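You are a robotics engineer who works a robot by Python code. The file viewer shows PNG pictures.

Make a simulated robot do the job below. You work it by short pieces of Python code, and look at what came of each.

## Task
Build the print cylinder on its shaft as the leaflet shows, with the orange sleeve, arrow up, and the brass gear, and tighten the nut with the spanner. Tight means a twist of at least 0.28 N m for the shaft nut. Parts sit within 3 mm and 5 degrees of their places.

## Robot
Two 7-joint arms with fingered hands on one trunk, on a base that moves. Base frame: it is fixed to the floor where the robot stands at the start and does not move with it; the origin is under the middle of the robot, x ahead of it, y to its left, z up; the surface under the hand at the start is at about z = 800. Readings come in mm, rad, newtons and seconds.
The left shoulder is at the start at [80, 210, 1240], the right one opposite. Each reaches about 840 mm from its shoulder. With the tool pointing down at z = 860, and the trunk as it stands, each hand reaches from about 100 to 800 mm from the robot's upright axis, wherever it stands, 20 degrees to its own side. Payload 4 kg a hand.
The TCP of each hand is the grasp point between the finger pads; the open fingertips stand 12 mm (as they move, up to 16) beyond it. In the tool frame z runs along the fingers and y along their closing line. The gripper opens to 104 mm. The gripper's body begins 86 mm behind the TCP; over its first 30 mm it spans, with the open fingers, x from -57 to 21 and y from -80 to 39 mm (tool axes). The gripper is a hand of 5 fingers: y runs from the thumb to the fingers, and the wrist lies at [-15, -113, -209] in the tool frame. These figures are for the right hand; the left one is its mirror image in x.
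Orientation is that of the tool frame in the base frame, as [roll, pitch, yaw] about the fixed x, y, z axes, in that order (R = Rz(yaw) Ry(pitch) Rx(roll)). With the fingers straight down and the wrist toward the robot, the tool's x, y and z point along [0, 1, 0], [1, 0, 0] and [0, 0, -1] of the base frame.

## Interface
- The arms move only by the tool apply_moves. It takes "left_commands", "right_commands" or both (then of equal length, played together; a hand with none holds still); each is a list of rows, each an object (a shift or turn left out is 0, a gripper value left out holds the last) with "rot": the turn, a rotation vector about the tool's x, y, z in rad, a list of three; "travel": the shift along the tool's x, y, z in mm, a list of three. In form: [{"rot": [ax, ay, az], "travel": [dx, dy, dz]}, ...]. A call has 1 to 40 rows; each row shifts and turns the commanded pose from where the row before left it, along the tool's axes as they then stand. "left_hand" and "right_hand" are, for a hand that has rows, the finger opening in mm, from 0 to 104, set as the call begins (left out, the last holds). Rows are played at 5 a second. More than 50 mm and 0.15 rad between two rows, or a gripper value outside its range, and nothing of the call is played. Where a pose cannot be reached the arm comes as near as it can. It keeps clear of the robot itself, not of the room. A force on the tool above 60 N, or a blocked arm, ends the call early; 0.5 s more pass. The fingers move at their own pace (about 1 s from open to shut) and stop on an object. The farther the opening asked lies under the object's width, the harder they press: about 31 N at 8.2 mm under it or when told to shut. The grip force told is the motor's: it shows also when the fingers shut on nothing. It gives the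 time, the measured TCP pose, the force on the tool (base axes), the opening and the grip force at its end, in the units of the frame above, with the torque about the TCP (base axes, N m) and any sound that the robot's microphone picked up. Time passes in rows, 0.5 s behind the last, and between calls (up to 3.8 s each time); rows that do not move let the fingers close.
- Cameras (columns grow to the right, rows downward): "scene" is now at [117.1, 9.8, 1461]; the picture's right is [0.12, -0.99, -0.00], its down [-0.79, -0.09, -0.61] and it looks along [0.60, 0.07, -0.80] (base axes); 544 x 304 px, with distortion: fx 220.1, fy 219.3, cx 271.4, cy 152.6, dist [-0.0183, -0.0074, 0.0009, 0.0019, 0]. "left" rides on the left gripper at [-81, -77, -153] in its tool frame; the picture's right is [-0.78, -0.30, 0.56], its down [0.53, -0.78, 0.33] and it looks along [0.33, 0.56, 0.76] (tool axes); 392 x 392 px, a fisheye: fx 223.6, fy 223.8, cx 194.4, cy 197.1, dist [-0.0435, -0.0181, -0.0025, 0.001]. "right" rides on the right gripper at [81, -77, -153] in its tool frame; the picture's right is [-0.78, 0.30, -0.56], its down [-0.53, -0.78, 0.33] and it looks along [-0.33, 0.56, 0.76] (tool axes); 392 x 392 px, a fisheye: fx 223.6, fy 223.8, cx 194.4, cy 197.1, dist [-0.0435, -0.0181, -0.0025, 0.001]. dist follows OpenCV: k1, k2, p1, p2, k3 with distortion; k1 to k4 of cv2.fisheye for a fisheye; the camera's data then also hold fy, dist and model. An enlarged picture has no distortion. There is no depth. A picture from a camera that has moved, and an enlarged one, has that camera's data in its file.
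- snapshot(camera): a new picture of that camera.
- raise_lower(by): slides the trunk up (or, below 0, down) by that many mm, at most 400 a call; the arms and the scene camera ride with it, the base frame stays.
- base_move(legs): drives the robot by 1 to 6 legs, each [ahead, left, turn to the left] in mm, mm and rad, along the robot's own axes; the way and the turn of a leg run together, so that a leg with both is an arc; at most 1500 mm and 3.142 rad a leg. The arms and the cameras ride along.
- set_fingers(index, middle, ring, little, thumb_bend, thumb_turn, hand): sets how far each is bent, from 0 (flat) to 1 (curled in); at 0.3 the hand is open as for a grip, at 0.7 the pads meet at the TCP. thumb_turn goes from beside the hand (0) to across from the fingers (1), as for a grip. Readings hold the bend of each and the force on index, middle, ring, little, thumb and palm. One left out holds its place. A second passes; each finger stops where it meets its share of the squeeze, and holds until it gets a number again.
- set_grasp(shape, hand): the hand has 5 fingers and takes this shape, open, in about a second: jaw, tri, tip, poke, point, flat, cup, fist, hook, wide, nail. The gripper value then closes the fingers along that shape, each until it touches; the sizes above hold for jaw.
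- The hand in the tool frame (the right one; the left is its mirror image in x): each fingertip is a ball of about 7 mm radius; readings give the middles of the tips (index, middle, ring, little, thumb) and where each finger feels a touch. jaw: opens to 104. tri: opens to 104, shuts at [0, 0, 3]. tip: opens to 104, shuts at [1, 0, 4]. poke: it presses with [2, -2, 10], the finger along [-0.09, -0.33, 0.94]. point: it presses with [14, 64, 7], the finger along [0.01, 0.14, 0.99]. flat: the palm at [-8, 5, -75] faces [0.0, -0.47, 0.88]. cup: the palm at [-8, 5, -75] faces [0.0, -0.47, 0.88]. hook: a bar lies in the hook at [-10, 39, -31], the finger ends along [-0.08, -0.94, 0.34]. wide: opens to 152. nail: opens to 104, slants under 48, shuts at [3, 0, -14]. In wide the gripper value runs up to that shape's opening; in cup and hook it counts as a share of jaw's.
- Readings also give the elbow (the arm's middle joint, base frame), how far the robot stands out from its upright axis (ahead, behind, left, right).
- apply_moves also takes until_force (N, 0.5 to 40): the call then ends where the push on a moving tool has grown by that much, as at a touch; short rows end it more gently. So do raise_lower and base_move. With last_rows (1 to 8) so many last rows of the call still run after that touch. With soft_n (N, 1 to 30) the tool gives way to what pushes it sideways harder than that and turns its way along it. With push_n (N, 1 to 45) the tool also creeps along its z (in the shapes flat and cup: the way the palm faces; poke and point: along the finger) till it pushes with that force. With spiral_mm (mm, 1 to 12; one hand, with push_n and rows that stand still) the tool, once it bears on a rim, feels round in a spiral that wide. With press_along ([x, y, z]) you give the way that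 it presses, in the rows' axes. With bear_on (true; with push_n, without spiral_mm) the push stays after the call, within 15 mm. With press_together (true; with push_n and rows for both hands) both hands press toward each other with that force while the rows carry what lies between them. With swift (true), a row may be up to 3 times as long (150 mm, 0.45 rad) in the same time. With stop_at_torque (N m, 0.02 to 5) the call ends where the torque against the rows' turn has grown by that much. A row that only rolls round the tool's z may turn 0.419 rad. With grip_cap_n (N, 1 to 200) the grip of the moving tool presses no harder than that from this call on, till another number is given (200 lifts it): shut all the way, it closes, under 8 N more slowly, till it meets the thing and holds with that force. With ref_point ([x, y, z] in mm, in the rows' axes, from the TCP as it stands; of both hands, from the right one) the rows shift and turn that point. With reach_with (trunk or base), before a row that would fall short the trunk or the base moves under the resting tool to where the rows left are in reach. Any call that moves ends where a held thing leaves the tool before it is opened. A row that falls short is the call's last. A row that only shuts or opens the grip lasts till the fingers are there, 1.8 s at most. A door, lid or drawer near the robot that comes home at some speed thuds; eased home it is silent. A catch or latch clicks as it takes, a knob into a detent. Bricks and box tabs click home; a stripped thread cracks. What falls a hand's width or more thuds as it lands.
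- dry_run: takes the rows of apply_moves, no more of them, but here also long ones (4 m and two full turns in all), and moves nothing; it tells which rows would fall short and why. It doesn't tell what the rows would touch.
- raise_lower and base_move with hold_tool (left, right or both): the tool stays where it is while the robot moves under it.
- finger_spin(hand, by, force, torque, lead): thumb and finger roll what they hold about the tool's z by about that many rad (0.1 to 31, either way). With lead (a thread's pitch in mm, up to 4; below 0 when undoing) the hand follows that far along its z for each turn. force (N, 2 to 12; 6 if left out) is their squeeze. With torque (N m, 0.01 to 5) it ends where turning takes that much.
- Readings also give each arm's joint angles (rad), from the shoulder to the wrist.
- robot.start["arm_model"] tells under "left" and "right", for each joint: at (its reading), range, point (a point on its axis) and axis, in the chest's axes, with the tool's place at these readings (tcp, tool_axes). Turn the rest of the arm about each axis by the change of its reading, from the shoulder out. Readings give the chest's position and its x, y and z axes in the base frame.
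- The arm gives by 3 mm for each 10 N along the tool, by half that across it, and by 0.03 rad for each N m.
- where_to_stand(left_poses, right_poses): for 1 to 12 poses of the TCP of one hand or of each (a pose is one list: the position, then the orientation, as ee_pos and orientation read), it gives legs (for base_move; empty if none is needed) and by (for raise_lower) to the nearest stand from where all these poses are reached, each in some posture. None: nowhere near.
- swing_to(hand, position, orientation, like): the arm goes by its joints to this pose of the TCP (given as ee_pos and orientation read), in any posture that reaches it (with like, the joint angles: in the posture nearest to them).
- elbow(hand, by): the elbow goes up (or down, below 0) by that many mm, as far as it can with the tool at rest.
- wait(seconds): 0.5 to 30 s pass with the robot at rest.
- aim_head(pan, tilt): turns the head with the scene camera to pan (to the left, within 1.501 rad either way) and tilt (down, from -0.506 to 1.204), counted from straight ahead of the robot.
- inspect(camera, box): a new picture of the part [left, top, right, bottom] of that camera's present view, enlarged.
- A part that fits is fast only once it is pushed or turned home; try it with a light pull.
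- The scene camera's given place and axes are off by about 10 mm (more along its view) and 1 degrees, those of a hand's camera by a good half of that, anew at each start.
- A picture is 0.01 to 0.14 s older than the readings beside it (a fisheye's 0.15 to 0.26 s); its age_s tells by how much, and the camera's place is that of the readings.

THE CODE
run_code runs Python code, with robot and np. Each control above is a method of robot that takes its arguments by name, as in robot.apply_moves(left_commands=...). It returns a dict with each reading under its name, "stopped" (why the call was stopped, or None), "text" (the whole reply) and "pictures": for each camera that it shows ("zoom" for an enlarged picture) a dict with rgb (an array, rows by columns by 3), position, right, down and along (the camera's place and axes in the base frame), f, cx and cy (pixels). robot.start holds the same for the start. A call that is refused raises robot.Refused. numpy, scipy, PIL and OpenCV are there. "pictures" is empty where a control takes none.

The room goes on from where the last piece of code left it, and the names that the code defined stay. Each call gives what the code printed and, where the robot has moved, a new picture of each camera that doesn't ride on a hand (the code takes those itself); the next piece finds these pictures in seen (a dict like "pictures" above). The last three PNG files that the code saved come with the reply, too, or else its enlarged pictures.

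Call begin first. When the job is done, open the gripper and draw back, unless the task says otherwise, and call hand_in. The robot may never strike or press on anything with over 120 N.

Request:
begin()

```text
The code runs in /workdir/runs/start0.
time_s: 0.0
left_ee_pos: [398.3, 155.7, 1236.6]
left_orientation: [-3.139, -0.001, 1.571]
left_ft_force: [-0.4, 0.7, -0.2]
left_wrist_torque: [0.0, -0.03, 0.01]
left_finger_gap: 103.7
left_finger_force: 0.0
left_shape: jaw
left_bend: [0.3, 0.3, 0.3, 0.3, 0.3, 0.97]
left_finger forces: [0.0, 0.0, 0.0, 0.1, 0.1, 0.0]
left_fingertips: [[-6.0, 57.8, 2.9], [10.8, 59.3, 3.8], [27.6, 59.9, -0.1], [42.5, 57.0, -19.0], [-0.1, -60.0, 2.2]]
left_joint angles: [0.761, 1.775, -0.752, 1.995, 1.461, -2.014, 1.141]
left_elbow: [286.8, 426.3, 1288.5]
right_ee_pos: [533.5, -257.3, 1120.6]
right_orientation: [-3.14, -0.001, 1.571]
right_ft_force: [0.4, 0.3, 0.2]
right_wrist_torque: [0.0, 0.03, -0.03]
right_finger_gap: 103.4
right_finger_force: 0.1
right_shape: jaw
right_bend: [0.3, 0.3, 0.3, 0.3, 0.3, 0.97]
right_finger forces: [0.1, 0.0, 0.1, 0.1, 0.0, 0.0]
right_fingertips: [[5.9, 57.4, 3.3], [-10.5, 59.6, 4.5], [-27.3, 59.1, -0.5], [-42.9, 57.4, -18.8], [0.1, -59.2, 1.5]]
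right_joint angles: [0.447, 0.998, -0.33, 1.745, 0.419, -2.004, 0.148]
right_elbow: [293.3, -317.9, 1060.5]
trunk travel left (down, up): [-615.0, 225.0]
robot x, y, heading: [-0.4, -3.5, -0.002]
stands out: [610.0, 270.0, 498.0, 382.0]
chest position: [2.9, 0.6, 1239.0]
chest axes: [[1.0, 0.0, -0.0027], [0.0, 1.0, 0.0], [0.0027, 0.0, 1.0]]
head pan, tilt: [0.117, 0.916]
at 0 s; pictures: scene
```

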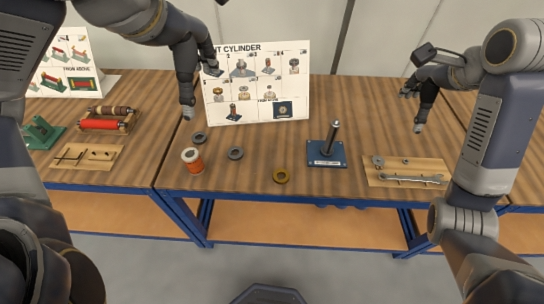

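```python
from PIL import Image
import cv2
print(robot.start.keys())
print(robot.start['arm_model'])
def save(p,name,scale=1):
    im=Image.fromarray(p['rgb'])
    if scale!=1: im=im.resize((int(im.width*scale),int(im.height*scale)),Image.LANCZOS)
    im.save(name)
r=robot.inspect(camera='scene',box=[190,35,320,130]); save(r['pictures']['zoom'],'a.png')
print(r['text']); print({k:v for k,v in r['pictures']['zoom'].items() if k!='rgb'}, r['pictures']['zoom']['rgb'].shape)
r=robot.inspect(camera='scene',box=[170,115,310,200]); save(r['pictures']['zoom'],'b.png')
r=robot.inspect(camera='scene',box=[295,110,460,200]); save(r['pictures']['zoom'],'c.png')
```

```text
dict_keys(['stopped', 'text', 'time_s', 'left_ee_pos', 'left_orientation', 'left_ft_force', 'left_wrist_torque', 'left_finger_gap', 'left_finger_force', 'left_shape', 'left_bend', 'left_finger forces', 'left_fingertips', 'left_joint angles', 'left_elbow', 'right_ee_pos', 'right_orientation', 'right_ft_force', 'right_wrist_torque', 'right_finger_gap', 'right_finger_force', 'right_shape', 'right_bend', 'right_finger forces', 'right_fingertips', 'right_joint angles', 'right_elbow', 'trunk travel left (down, up)', 'robot x, y, heading', 'stands out', 'chest position', 'chest axes', 'head pan, tilt', 'pictures', 'arm_model'])
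{'left': {'at': [0.76149, 1.77465, -0.75276, 1.99439, 1.46154, -2.01394, 1.14232], 'range': [[-1.8675, 1.8675], [-1.15192, 2.16421], [-2.56563, 2.56563], [0.03491, 2.56563], [-2.86234, 2.86234], [-2.00713, 2.00713], [-3.00197, 3.00197]], 'point': [[76.5, 209.9, 70.3], [76.7, 209.9, 0.3], [140.4, 270.8, 18.7], [281.9, 424.6, 47.3], [269.8, 338.3, 92.3], [277.9, 170.6, 208.2], [320.3, 170.7, 152.5]], 'axis': [[-0.0027, 0.0, 1.0], [0.69, -0.7238, 0.0018], [-0.7083, -0.6757, -0.2043], [0.6055, -0.4328, -0.6679], [-0.0397, 0.8218, -0.5684], [-0.7241, -0.4156, -0.5504], [-0.605, -0.0002, 0.7962]], 'slides': [False, False, False, False, False, False, False], 'tcp': [392.2, 155.7, -0.6], 'tool_axes': [[-0.0002, 1.0, 0.0001], [1.0, 0.0002, 0.004], [0.004, 0.0001, -1.0]]}, 'right': {'at': [0.44611, 0.99798, -0.33022, 1.74463, 0.41836, -2.00451, 0.14783], 'range': [[-1.8675, 1.8675], [-1.15192, 2.16421], [-2.56563, 2.56563], [0.03491, 2.56563], [-2.86234, 2.86234], [-2.00713, 2.00713], [-3.00197, 3.00197]], 'point': [[76.5, -210.1, 70.3], [76.7, -210.1, 0.3], [145.0, -242.7, -48.3], [292.5, -320.3, -177.6], [319.7, -300.6, -85.5], [413.5, -273.5, 93.6], [455.9, -273.4, 37.9]], 'axis': [[0.0027, 0.0, -1.0], [-0.4315, -0.9021, -0.0012], [0.7596, -0.3626, -0.54], [-0.2503, -0.9292, 0.2718], [0.46, 0.1329, 0.8779], [0.1174, -0.9892, 0.0883], [0.6054, 0.0008, -0.7959]], 'slides': [False, False, False, False, False, False, False], 'tcp': [527.9, -258.3, -115.1], 'tool_axes': [[-0.0002, 1.0, 0.0009], [1.0, 0.0002, 0.0045], [0.0045, 0.0009, -1.0]]}}
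3.17 times; it has an f, cx and cy of its own
{'position': array([ 117.1,    9.8, 1461. ]), 'right': array([ 1.160e-01, -9.933e-01, -3.000e-04]), 'down': array([-0.79  , -0.0921, -0.6061]), 'along': array([ 0.602 ,  0.0705, -0.7954]), 'f': 698.2, 'cx': 325.3, 'cy': 379.2, 'age_s': 0.039} (307, 544, 3)
at 0 s; pictures: a.png, b.png, c.png
```

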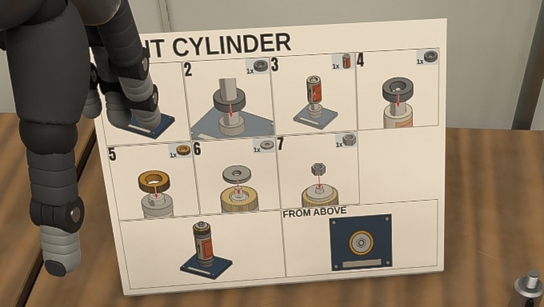

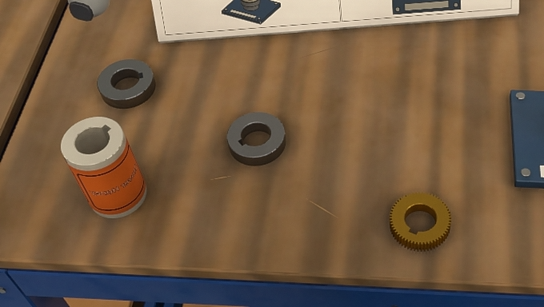

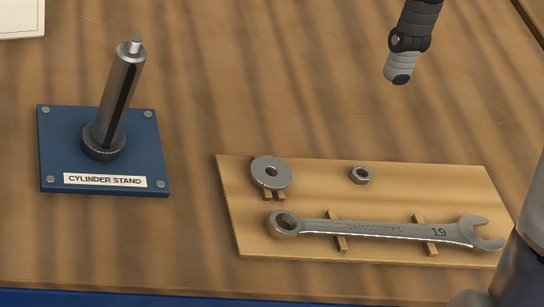

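```python
def zoom(cam,box,name,scale=1):
    r=robot.inspect(camera=cam,box=box); p=r['pictures']['zoom']; save(p,name,scale); return p
z1=zoom('scene',[195,45,260,85],'a.png',2)
z2=zoom('scene',[250,42,315,82],'b.png',2)
z3=zoom('scene',[200,78,290,128],'c.png',2)
```

```text
at 0 s; pictures: a.png, b.png, c.png
```

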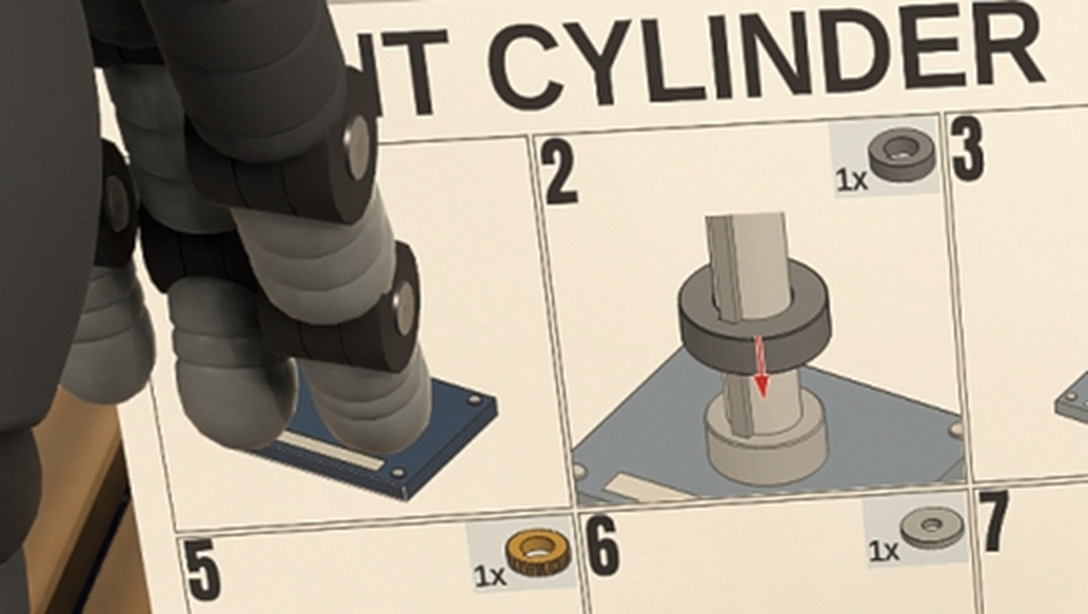

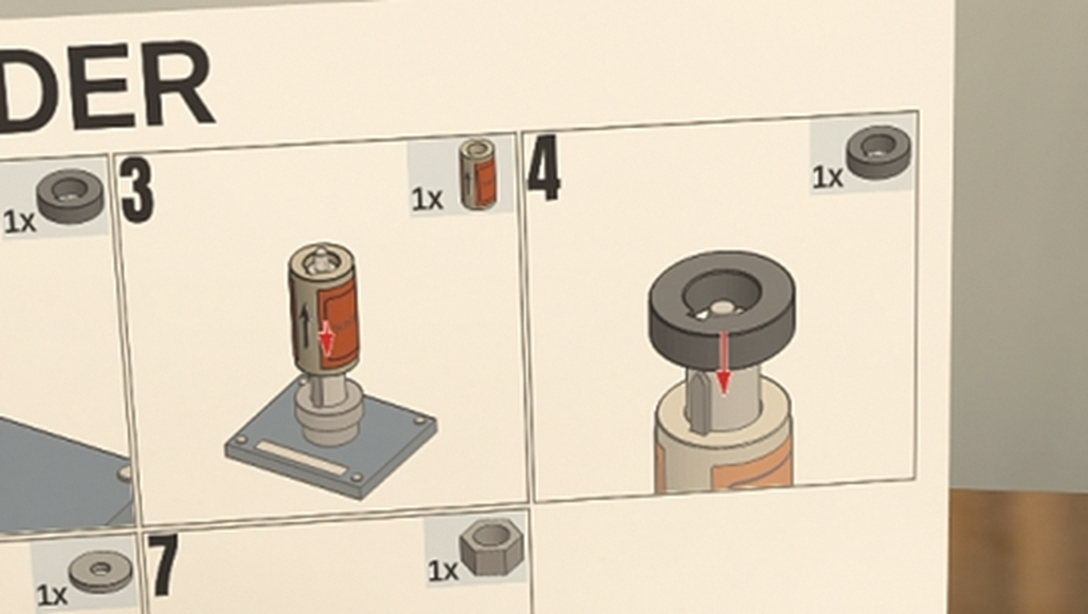

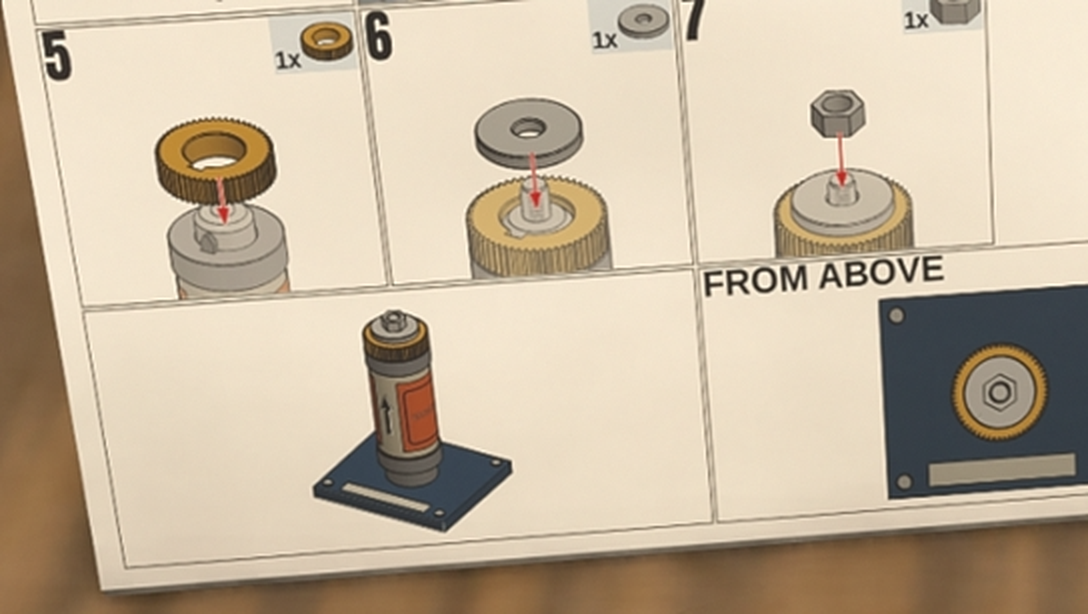

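```python
z1=zoom('scene',[170,125,250,180],'a.png',2)
z2=zoom('scene',[295,112,365,172],'b.png',2)
z3=zoom('scene',[360,145,455,195],'c.png',2)
```

```text
at 0 s; pictures: a.png, b.png, c.png
```

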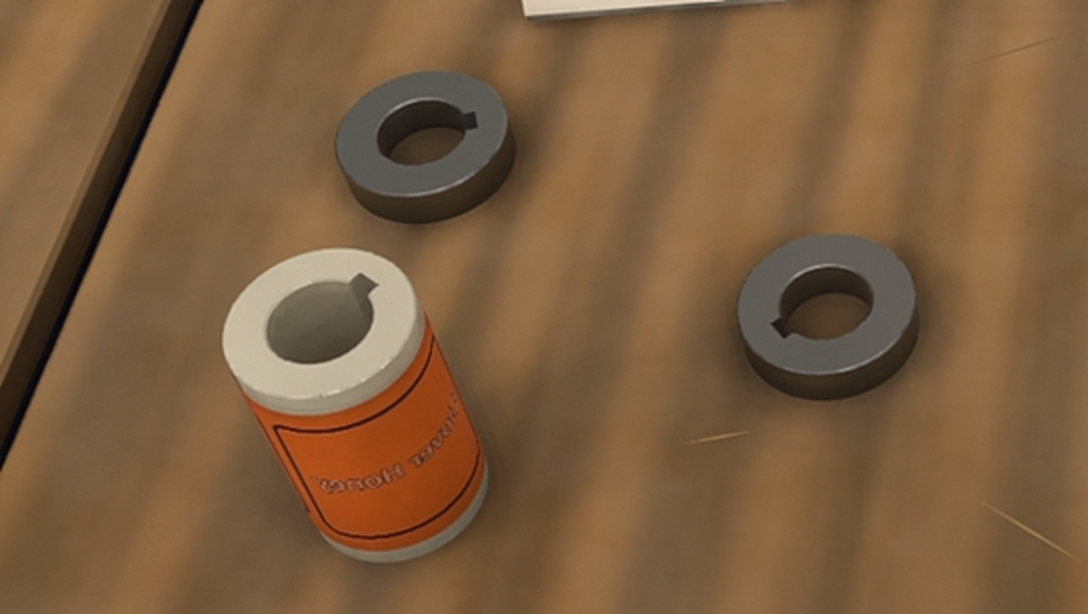

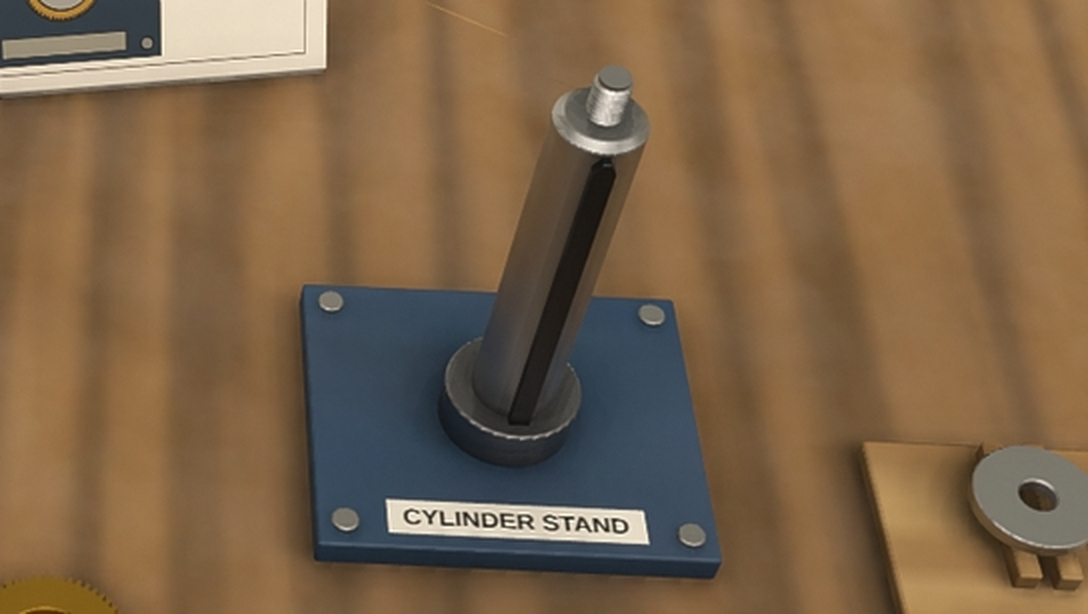

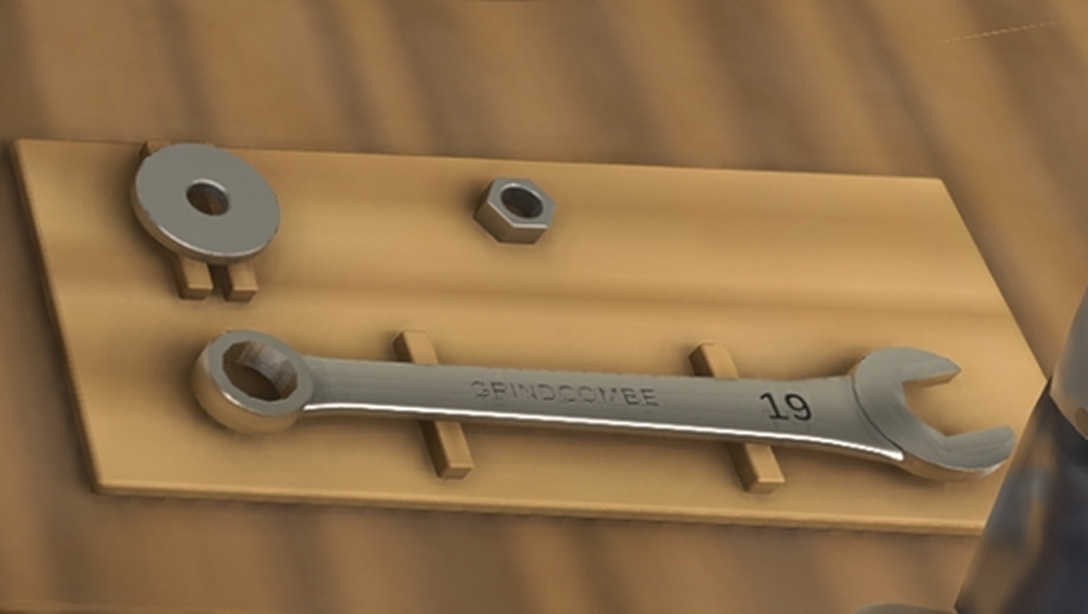

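```python
from scipy.spatial.transform import Rotation as Rot
np.set_printoptions(precision=1,suppress=True,linewidth=160)
def ray(p,u,v):
    model=p.get('model',None); dist=p.get('dist',None)
    fx=p['f']; fy=p.get('fy',fx)
    K=np.array([[fx,0,p['cx']],[0,fy,p['cy']],[0,0,1.]])
    pt=np.array([[[u,v]]],float)
    if dist is not None and len(dist)==4:
        x,y=cv2.fisheye.undistortPoints(pt,K,np.array(dist,float))[0,0]
    elif dist is not None:
        x,y=cv2.undistortPoints(pt,K,np.array(dist,float))[0,0]
    else:
        x,y=(u-p['cx'])/fx,(v-p['cy'])/fy
    d=x*np.array(p['right'])+y*np.array(p['down'])+np.array(p['along'])
    return np.array(p['position'],float),d/np.linalg.norm(d)
def onz(p,u,v,z,s=1):
    if s!=1: u=(u+.5)/s-.5; v=(v+.5)/s-.5
    o,d=ray(p,u,v); return o+d*(z-o[2])/d[2]
def proj(p,P):
    P=np.atleast_2d(P)-np.array(p['position'])
    c=np.stack([P@np.array(p['right']),P@np.array(p['down']),P@np.array(p['along'])],1)
    fx=p['f']; fy=p.get('fy',fx); dist=p.get('dist',None)
    K=np.array([[fx,0,p['cx']],[0,fy,p['cy']],[0,0,1.]])
    if dist is not None and len(dist)==4:
        return cv2.fisheye.projectPoints(c[None].astype(float),np.zeros(3),np.zeros(3),K,np.array(dist,float))[0][0]
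    if dist is not None:
        return cv2.projectPoints(c.astype(float),np.zeros(3),np.zeros(3),K,np.array(dist,float))[0][:,0]
    return np.stack([fx*c[:,0]/c[:,2]+p['cx'],fy*c[:,1]/c[:,2]+p['cy']],1)
print('ringA',onz(z1,425,133,812,2),'ringB',onz(z1,828,303,812,2),'sleeve base',onz(z1,400,490,800,2))
print('stand corners',[onz(z2,*q,810,2) for q in [(303,286),(673,301),(719,563),(314,545)]])
print('shaft foot',onz(z2,512,388,825,2))
print('washer',onz(z3,207,198,815,2),'nut',onz(z3,522,202,812,2),'ring end',onz(z3,258,370,815,2),'open',onz(z3,950,410,815,2))
s0=robot.start['pictures']['scene']; print({k:v for k,v in s0.items() if k!='rgb'})
print('gear',onz(s0,281,174,812))
for h,n in (('left','a.png'),('right','b.png')):
    r=robot.snapshot(camera=h); p=r['pictures'][h]; save(p,n,2); print({k:v for k,v in p.items() if k!='rgb'})
save(s0,'c.png',2.5)
```

```text
ringA [653.2 359.4 812. ] ringB [595.2 201.2 812. ] sleeve base [513.4 325.7 800. ]
stand corners [array([688. , -60.3, 810. ]), array([ 696.8, -200.4,  810. ]), array([ 577.3, -206.9,  810. ]), array([568.5, -66.6, 810. ])]
shaft foot [ 635.  -134.6  825. ]
washer [ 615.7 -319.5  815. ] nut [ 628.2 -421.6  812. ] ring end [ 551.5 -323.6  815. ] open [ 561.2 -528.4  815. ]
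{'position': array([ 117.1,    9.8, 1461. ]), 'right': array([ 0.1, -1. , -0. ]), 'down': array([-0.8, -0.1, -0.6]), 'along': array([ 0.6,  0.1, -0.8]), 'f': 220.1, 'cx': 271.4, 'cy': 152.6, 'fy': 219.3, 'dist': array([-0., -0.,  0.,  0.,  0.]), 'model': 'radial', 'age_s': 0.039}
gear [519.6  23.6 812. ]
{'position': array([ 322.9,   73.6, 1390.7]), 'right': array([-0.3, -0.8, -0.6]), 'down': array([-0.8,  0.5, -0.3]), 'along': array([ 0.6,  0.3, -0.8]), 'f': 223.6, 'cx': 194.4, 'cy': 197.1, 'fy': 223.8, 'dist': array([-0., -0., -0.,  0.]), 'model': 'fisheye', 'age_s': 0.248}
{'position': array([ 456.7, -178.2, 1274.2]), 'right': array([ 0.3, -0.8,  0.6]), 'down': array([-0.8, -0.5, -0.3]), 'along': array([ 0.6, -0.3, -0.8]), 'f': 223.6, 'cx': 194.4, 'cy': 197.1, 'fy': 223.8, 'dist': array([-0., -0., -0.,  0.]), 'model': 'fisheye', 'age_s': 0.209}
at 0 s; pictures: a.png, b.png, c.png
```

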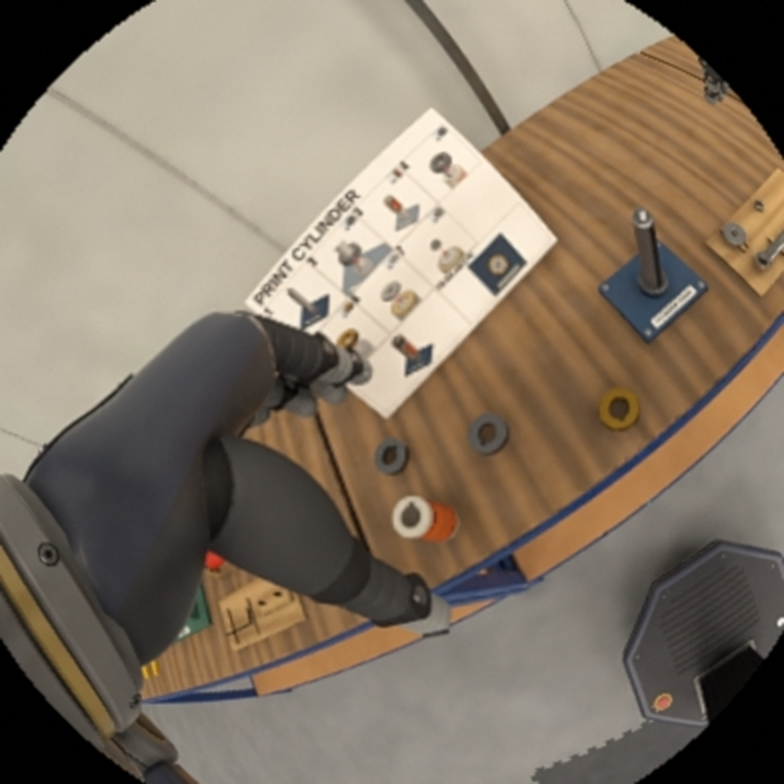

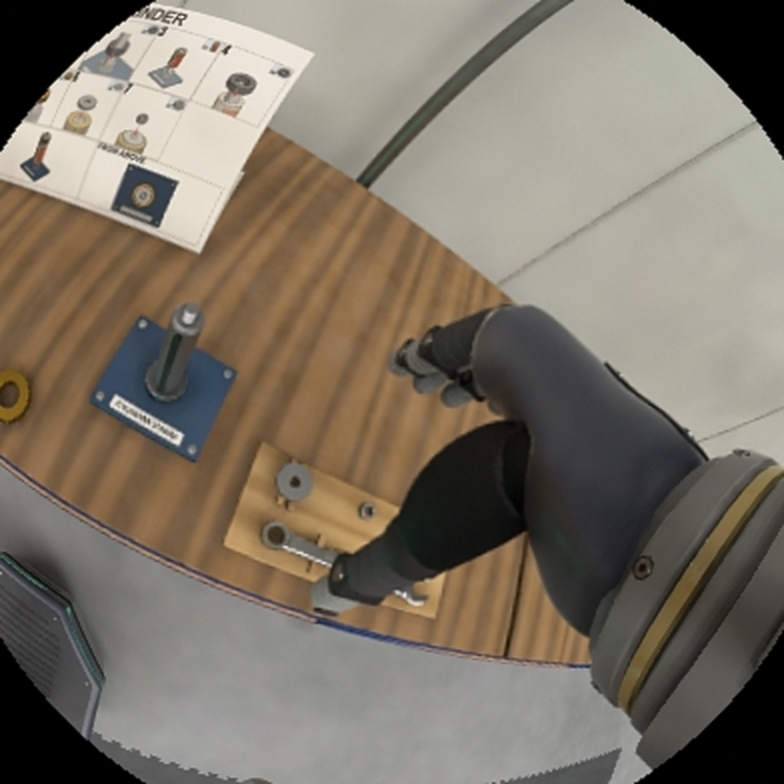

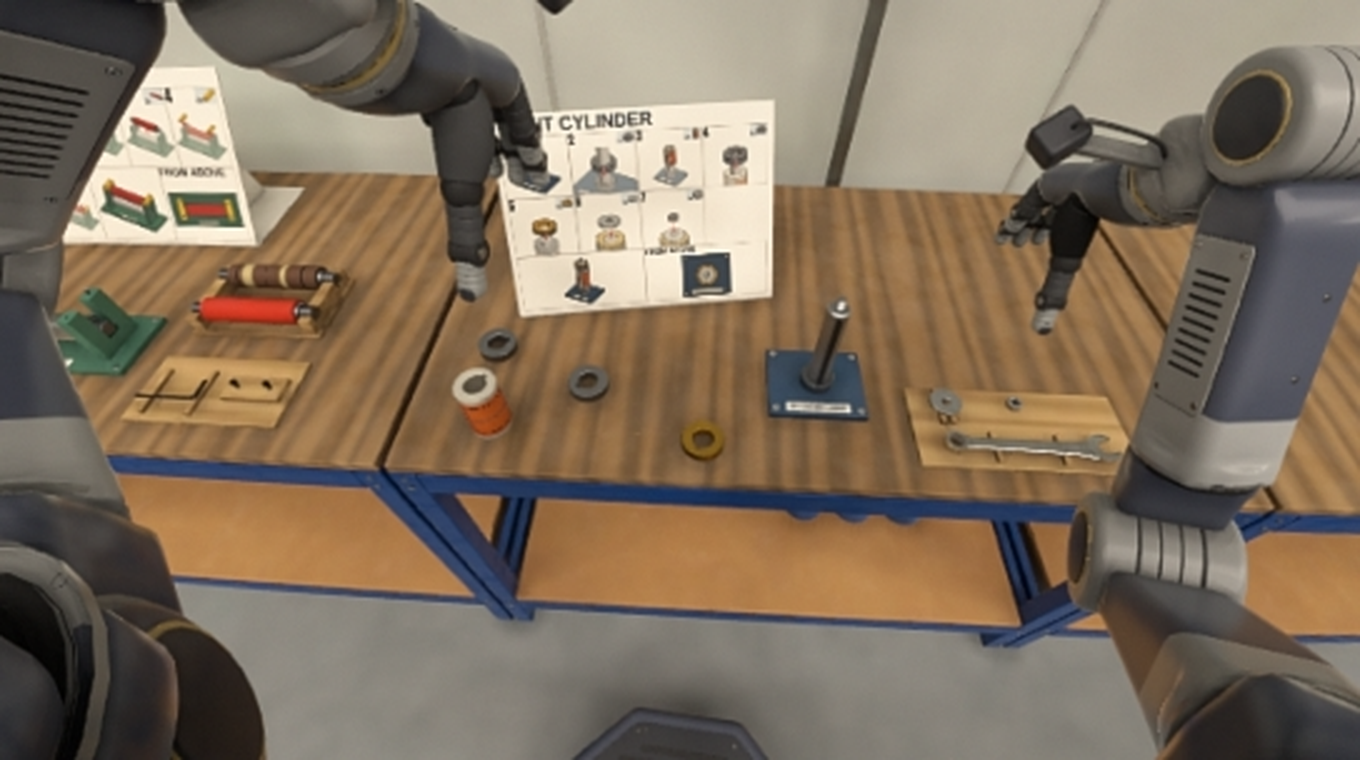

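```python
S={'last':robot.start}
def upd(r):
    if 'left_ee_pos' in r: S['last']=r
    return r
def Rof(o): return Rot.from_euler('xyz',o).as_matrix()
def pose(h,r=None):
    r=r or S['last']; return np.array(r[h+'_ee_pos'],float),Rof(r[h+'_orientation'])
R0=np.array([[0,1,0],[1,0,0],[0,0,-1.]]).T
def Rz(a): return Rot.from_euler('z',a,degrees=True).as_matrix()
def Ry(a): return Rot.from_euler('y',a,degrees=True).as_matrix()
def Rx(a): return Rot.from_euler('x',a,degrees=True).as_matrix()
def eul(R): return [float(x) for x in Rot.from_matrix(R).as_euler('xyz')]
def rows_between(p0,Ra,p1,Rb,step=35,astep=0.12,n=None):
    rv=Rot.from_matrix(Ra.T@Rb).as_rotvec(); d=np.array(p1,float)-p0
    if n is None: n=max(1,int(np.ceil(np.linalg.norm(d)/step)),int(np.ceil(np.linalg.norm(rv)/astep)))
    rows=[]; R=Ra.copy()
    for i in range(n):
        rows.append({'rot':[float(x) for x in rv/n],'travel':[float(x) for x in R.T@d/n]})
        R=R@Rot.from_rotvec(rv/n).as_matrix()
    return rows
Z={'rot':[0,0,0],'travel':[0,0,0]}
def brief(r,h):
    p,R=pose(h,r)
    print(h,'t',r['time_s'],'pos',p,'ori',np.round(np.degrees(r[h+'_orientation']),1),'F',r[h+'_ft_force'],'T',r[h+'_wrist_torque'],'gap',r[h+'_finger_gap'],'grip',r[h+'_finger_force'],'stopped:',r['stopped'])
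    known=('time_s','left_','right_','trunk','robot x','stands out','chest','head pan')
    ex=[l for l in r['text'].split('\n') if l.strip() and not l.startswith(known)]
    if ex: print('   ',' | '.join(ex))
def am(h,rows,grip=None,quiet=False,**kw):
    a={h+'_commands':rows}
    if grip is not None: a[h+'_hand']=grip
    r=upd(robot.apply_moves(**a,**kw))
    if not quiet: brief(r,h)
    return r
def goto(h,p,R=None,step=35,astep=0.12,grip=None,quiet=False,**kw):
    p0,Ra=pose(h)
    if R is None: R=Ra
    rows=rows_between(p0,Ra,p,R,step,astep)
    while rows:
        r=am(h,rows[:40],grip,quiet,**kw); rows=rows[40:]
        if r['stopped']: break
    return r
def dry(h,wps):
    p0,Ra=pose(h); rows=[]
    for p,R in wps:
        rows+=rows_between(p0,Ra,p,R,n=1); p0,Ra=np.array(p,float),R
    r=robot.dry_run(**{h+'_commands':rows}); print(r['text']); return r
for sh in ['tri','tip','nail','jaw']:
    r=upd(robot.set_grasp(shape=sh,hand='right')); print(sh,r['right_fingertips'],r['right_bend'],r['right_finger_gap'])
    if sh!='jaw':
        r=am('right',[Z]*2,grip=54,quiet=True); print('   54',r['right_fingertips'],r['right_bend'],r['right_finger_gap'])
print(r['text'])
```

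```text
tri [[9.1, 57.8, 2.8], [-9.5, 58.9, 4.4], [-25.2, -7.8, -49.8], [-36.1, -8.9, -56.0], [0.1, -59.2, 1.5]] [0.31, 0.3, 0.92, 0.93, 0.3, 0.97] 102.3
   54 [[9.9, 33.6, 4.4], [-9.3, 34.0, 4.5], [-25.5, -6.7, -55.5], [-35.5, -8.6, -61.9], [-0.1, -34.6, 2.7]] [0.49, 0.49, 0.95, 0.96, 0.51, 1.0] 52.9
tip [[2.7, 57.9, 3.1], [-9.7, -4.1, -45.1], [-25.5, -6.7, -55.5], [-35.5, -8.6, -61.9], [0.6, -58.3, 1.6]] [0.31, 0.92, 0.95, 0.96, 0.21, 1.0] 100.3
   54 [[-0.1, 34.4, 4.3], [-9.5, -4.6, -47.0], [-25.5, -6.7, -55.5], [-37.3, -8.5, -60.9], [-0.3, -34.9, 2.7]] [0.49, 0.93, 0.95, 0.96, 0.48, 1.0] 53.9
nail [[-0.3, 58.8, 2.0], [-9.5, -4.6, -47.0], [-25.5, -6.7, -55.5], [-37.3, -8.5, -60.9], [-0.1, -58.6, 2.1]] [0.31, 0.93, 0.95, 0.96, 0.3, 0.97] 97.5
   54 [[0.9, 31.1, -10.3], [-9.4, -3.8, -47.6], [-25.4, -7.3, -55.7], [-35.2, -7.2, -63.2], [-0.3, -31.8, -9.2]] [0.58, 0.93, 0.96, 0.97, 0.38, 1.0] 54.3
jaw [[6.1, 58.0, 2.4], [-11.1, 54.9, 4.5], [-27.1, 53.0, 0.5], [-43.0, 47.0, -13.9], [1.6, -59.3, 2.2]] [0.3, 0.33, 0.35, 0.4, 0.29, 0.97] 97.2
time_s: 8.8
left_ee_pos: [398.0, 155.6, 1236.5]
left_orientation: [-3.139, -0.001, 1.571]
left_ft_force: [-0.8, -0.1, -0.8]
left_wrist_torque: [-0.01, 0.02, -0.01]
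left_finger_gap: 103.7
left_finger_force: 0.0
left_shape: jaw
left_bend: [0.3, 0.3, 0.3, 0.3, 0.3, 0.97]
left_finger forces: [0.0, 0.0, 0.0, 0.0, 0.0, 0.1]
left_fingertips: [[-6.0, 57.8, 2.9], [10.8, 59.3, 3.8], [27.6, 59.9, -0.1], [42.5, 57.0, -19.0], [-0.1, -60.0, 2.2]]
left_joint angles: [0.761, 1.775, -0.752, 1.995, 1.463, -2.014, 1.143]
left_elbow: [286.8, 426.3, 1288.5]
right_ee_pos: [531.9, -258.4, 1123.7]
right_orientation: [-3.14, -0.001, 1.571]
right_ft_force: [0.2, 0.2, -0.7]
right_wrist_torque: [-0.01, 0.01, 0.02]
right_finger_gap: 97.2
right_finger_force: 0.1
right_shape: jaw
right_bend: [0.3, 0.33, 0.35, 0.4, 0.29, 0.97]
right_finger forces: [0.0, 0.1, 0.1, 0.1, 0.0, 0.0]
right_fingertips: [[6.1, 58.0, 2.4], [-11.1, 54.9, 4.5], [-27.1, 53.0, 0.5], [-43.0, 47.0, -13.9], [1.6, -59.3, 2.2]]
right_joint angles: [0.447, 0.998, -0.328, 1.749, 0.421, -2.011, 0.148]
right_elbow: [295.6, -322.6, 1062.7]
trunk travel left (down, up): [-615.0, 225.0]
robot x, y, heading: [-0.4, -3.5, -0.002]
stands out: [608.0, 270.0, 497.0, 382.0]
chest position: [2.9, 0.5, 1239.0]
chest axes: [[1.0, 0.0, -0.0027], [0.0, 1.0, 0.0], [0.0027, 0.0, 1.0]]
head pan, tilt: [0.117, 0.916]
at 9 s; pictures: scene
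```

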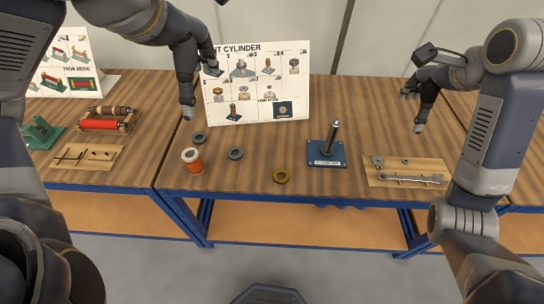

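```python
print('leaflet',onz(s0,521,316,800,2.5),onz(s0,773,297,800,2.5),'edge',onz(s0,385,468,800,2.5),onz(s0,1070,505,800,2.5))
dry('left',[([560,230,1100],Rz(45)@R0),([600,250,1000],Rz(60)@R0)])
dry('left',[([560,230,1100],Rz(45)@R0),([600,300,1000],Rz(90)@R0)])
```

```text
leaflet [725.5 347.2 800. ] [819.2 -69.8 800. ] edge [425.1 449.3 800. ] [ 476.5 -459.1  800. ]
every row is in reach
left fingertips at the last pose, as now bent (base frame): [[634.0, 297.0, 998.0], [620.0, 306.0, 997.0], [606.0, 316.0, 1001.0], [591.0, 321.0, 1020.0], [571.0, 199.0, 999.0]]
every row is in reach
left fingertips at the last pose, as now bent (base frame): [[606.0, 358.0, 998.0], [589.0, 359.0, 997.0], [572.0, 360.0, 1001.0], [557.0, 357.0, 1020.0], [600.0, 241.0, 999.0]]
at 9 s; pictures: scene
```

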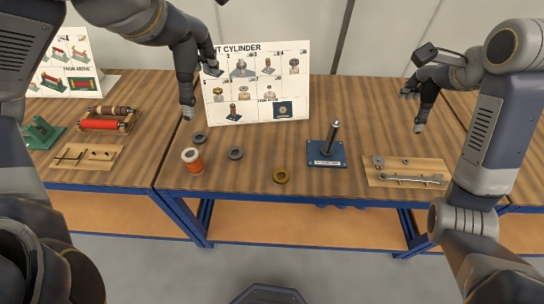

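```python
LOG=[]
def snap(cam,name=None,scale=2,box=None):
    if box is None:
        r=robot.snapshot(camera=cam); p=r['pictures'][cam]
    else:
        r=robot.inspect(camera=cam,box=box); p=r['pictures']['zoom']
    upd(r)
    p=dict(p); p['cam']=cam
    if cam!='scene': p['tcp'],p['R']=pose(cam)
    LOG.append(p); p['id']=len(LOG)-1
    if name: save(p,name,scale)
    return p
def settle(t=0.6): return upd(robot.wait(seconds=t))
r=goto('left',[540,230,1080],Rz(45)@R0); print(r['left_joint angles'],r['left_elbow'])
settle(); p=snap('left','a.png')
r=goto('left',[580,260,980],Rz(75)@R0); print(r['left_joint angles'],r['left_elbow'])
settle(); p=snap('left','b.png')
uv=proj(p,[513,326,850])[0]; print(uv)
zz=snap('left','c.png',2,[int(uv[0]-50),int(uv[1]-50),int(uv[0]+50),int(uv[1]+50)])
```

```text
left t 11.4 pos [ 539.9  229.6 1081. ] ori [179.8   0.3 135. ] F [-0.3, -0.2, -1.0] T [0.02, 0.0, -0.02] gap 103.7 grip 0.0 stopped: None
    left joints allow a turn about the tool's z of: [3.142, -1.745]
[0.712, 1.686, -1.48, 1.676, 1.045, -1.742, 1.676] [291.8, 420.0, 1271.1]
left t 13.6 pos [579. 259. 980.] ori [179.8  -0.1 165. ] F [-0.6, 0.1, 0.0] T [0.0, -0.03, -0.03] gap 103.7 grip 0.2 stopped: None
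    left joints allow a turn about the tool's z of: [3.491, -1.222]
[0.515, 1.487, -1.637, 1.278, 0.935, -1.796, 2.035] [329.2, 375.9, 1215.4]
[191.8 251.8]
at 14 s; pictures: scene, a.png, b.png, c.png
```

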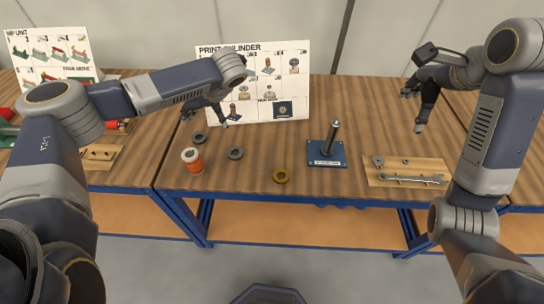

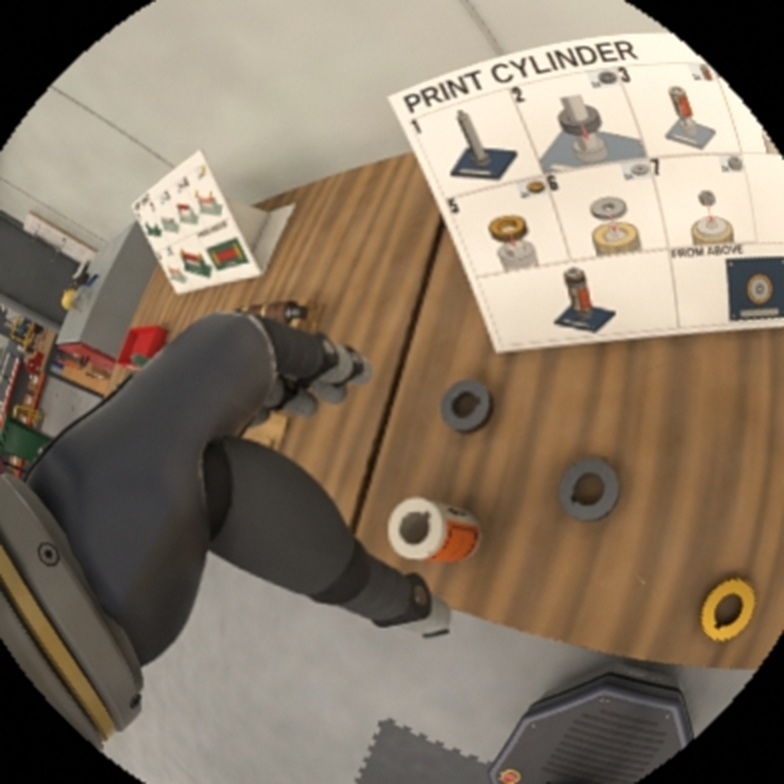

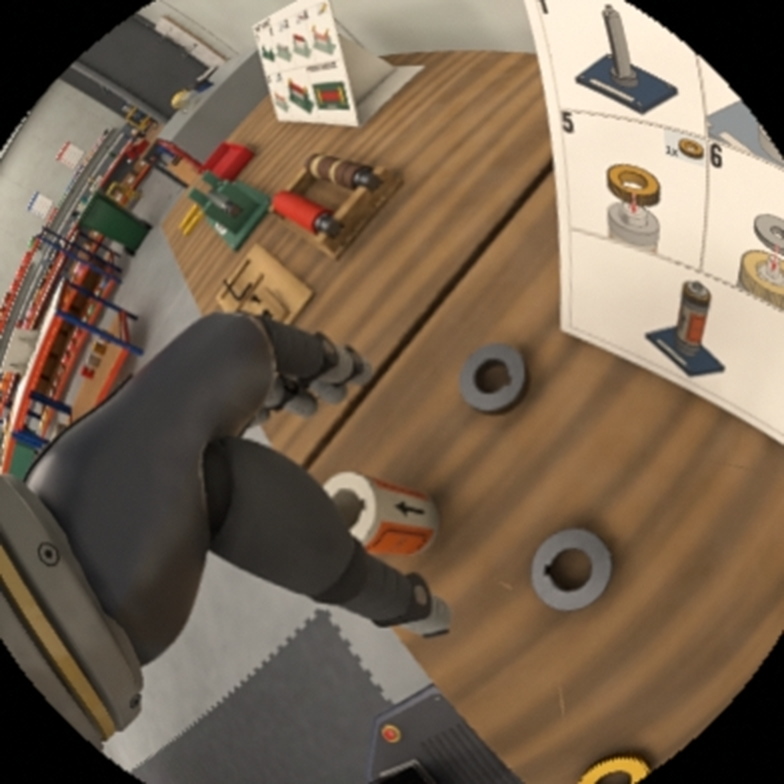

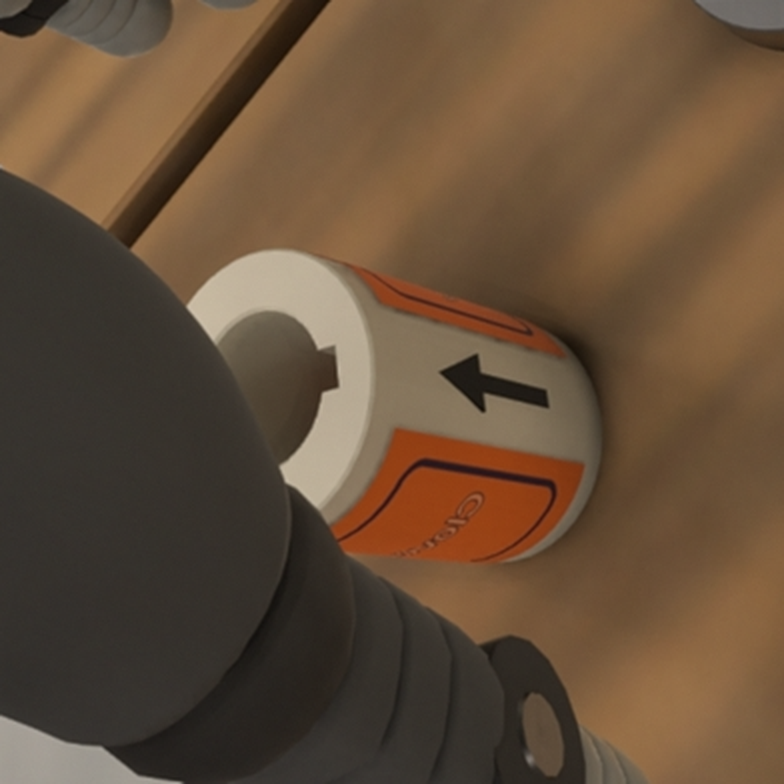

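```python
TG={'ringA':([653,359,812],45),'ringB':([595,201,812],45),'sleeve':([513,326,880],50),'gear':([520,24,812],45),'stand':([633,-134,810],100),'top':([635,-135,960],35),
    'washer':([616,-320,815],40),'nut':([628,-422,812],25),'sring':([551,-324,815],30),'sopen':([561,-520,815],40)}
def look(cam,P,rad,name=None,scale=2,base=None,tag=None):
    base=base or snap(cam)
    P=np.array(P,float); d=P-base['position']; dist=np.linalg.norm(d)
    if d@base['along']/dist<0.55: return None
    uv=proj(base,P)[0]; H,W=base['rgb'].shape[:2]
    hw=max(rad/dist*base['f'],(W/12 if cam!='scene' else 45)*0.8); hh=hw*H/W
    box=[int(round(uv[0]-hw)),int(round(uv[1]-hh)),int(round(uv[0]+hw)),int(round(uv[1]+hh))]
    box=[max(box[0],0),max(box[1],0),min(box[2],W),min(box[3],H)]
    if box[2]-box[0]<hw or box[3]-box[1]<hh: return None
    p=snap(cam,name,scale,box); p['tag']=tag; return p
def survey(cam,names):
    settle(); b=snap(cam); out=[]
    for n in names:
        p=look(cam,TG[n][0],TG[n][1],base=b,tag=n)
        if p is not None: out.append(p)
    return out
def sheet(ps,name,cols=4,w=392,ims=None):
    ims=ims or [p['rgb'] for p in ps]
    rows=(len(ims)+cols-1)//cols; out=np.zeros((rows*w,cols*w,3),np.uint8)
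    for i,im in enumerate(ims):
        s=w/max(im.shape[:2]); im=cv2.resize(np.ascontiguousarray(im),None,fx=s,fy=s,interpolation=cv2.INTER_AREA if s<1 else cv2.INTER_CUBIC)[:w,:w].copy()
        if ps: cv2.putText(im,str(ps[i]['id'])+' '+str(ps[i].get('tag')),(3,16),0,0.55,(0,255,0),1)
        out[(i//cols)*w:(i//cols)*w+im.shape[0],(i%cols)*w:(i%cols)*w+im.shape[1]]=im
    Image.fromarray(out).save(name)
LN=['ringA','ringB','sleeve','gear','stand','top']
V=[]
V+=survey('left',LN)
print({k:v for k,v in V[0].items() if k!='rgb'}, LOG[V[0]['id']-1]['along'])
for P,Rr in [([560,300,980],Rz(30)@R0),([520,230,980],Rz(-10)@R0),([520,200,1000],Rz(-45)@R0@Ry(15))]:
    r=goto('left',P,Rr); print(r['left_joint angles'],r['left_elbow'])
    V+=survey('left',LN)
sheet(V,'a.png',5,300)
```

```text
{'position': array([ 638.6,  163.8, 1132.4]), 'right': array([ 0.7, -0.5, -0.6]), 'down': array([-0.7, -0.6, -0.3]), 'along': array([-0.2,  0.6, -0.8]), 'f': 1462.3, 'cx': -198.5, 'cy': 295.4, 'age_s': 0.233, 'cam': 'left', 'tcp': array([579.1, 259. , 979.6]), 'R': array([[-1. ,  0.3, -0. ],
       [ 0.3,  1. ,  0. ],
       [ 0. , -0. , -1. ]]), 'id': 4, 'tag': 'ringA'} [-0.2  0.6 -0.8]
left t 16.6 pos [559.9 302.  979.6] ori [-179.9    0.1  119.6] F [0.3, 1.2, 0.5] T [-0.01, -0.03, 0.01] gap 103.7 grip 0.0 stopped: None
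    left joints allow a turn about the tool's z of: [2.793, -2.269]
[0.956, 1.522, -1.705, 1.649, 0.876, -1.253, 1.367] [236.3, 465.9, 1229.9]
left t 18.7 pos [520.2 229.7 980. ] ori [179.6  -0.2  79.9] F [0.2, -0.7, 0.1] T [-0.02, 0.0, 0.01] gap 103.7 grip 0.0 stopped: None
    left joints allow a turn about the tool's z of: [3.142, -2.618]
[1.068, 1.559, -1.749, 1.826, 1.059, -0.888, 0.785] [205.4, 480.9, 1240.3]
left t 20.9 pos [ 520.8  200.  1000.4] ori [-179.7  -15.2   44.9] F [1.6, -0.5, 0.1] T [0.01, 0.03, 0.02] gap 103.7 grip 0.1 stopped: None
    left joints allow a turn about the tool's z of: [2.967, -2.793]
[1.019, 1.674, -1.768, 1.834, 1.281, -0.726, 0.105] [218.5, 472.9, 1273.4]
at 22 s; pictures: scene, a.png
```

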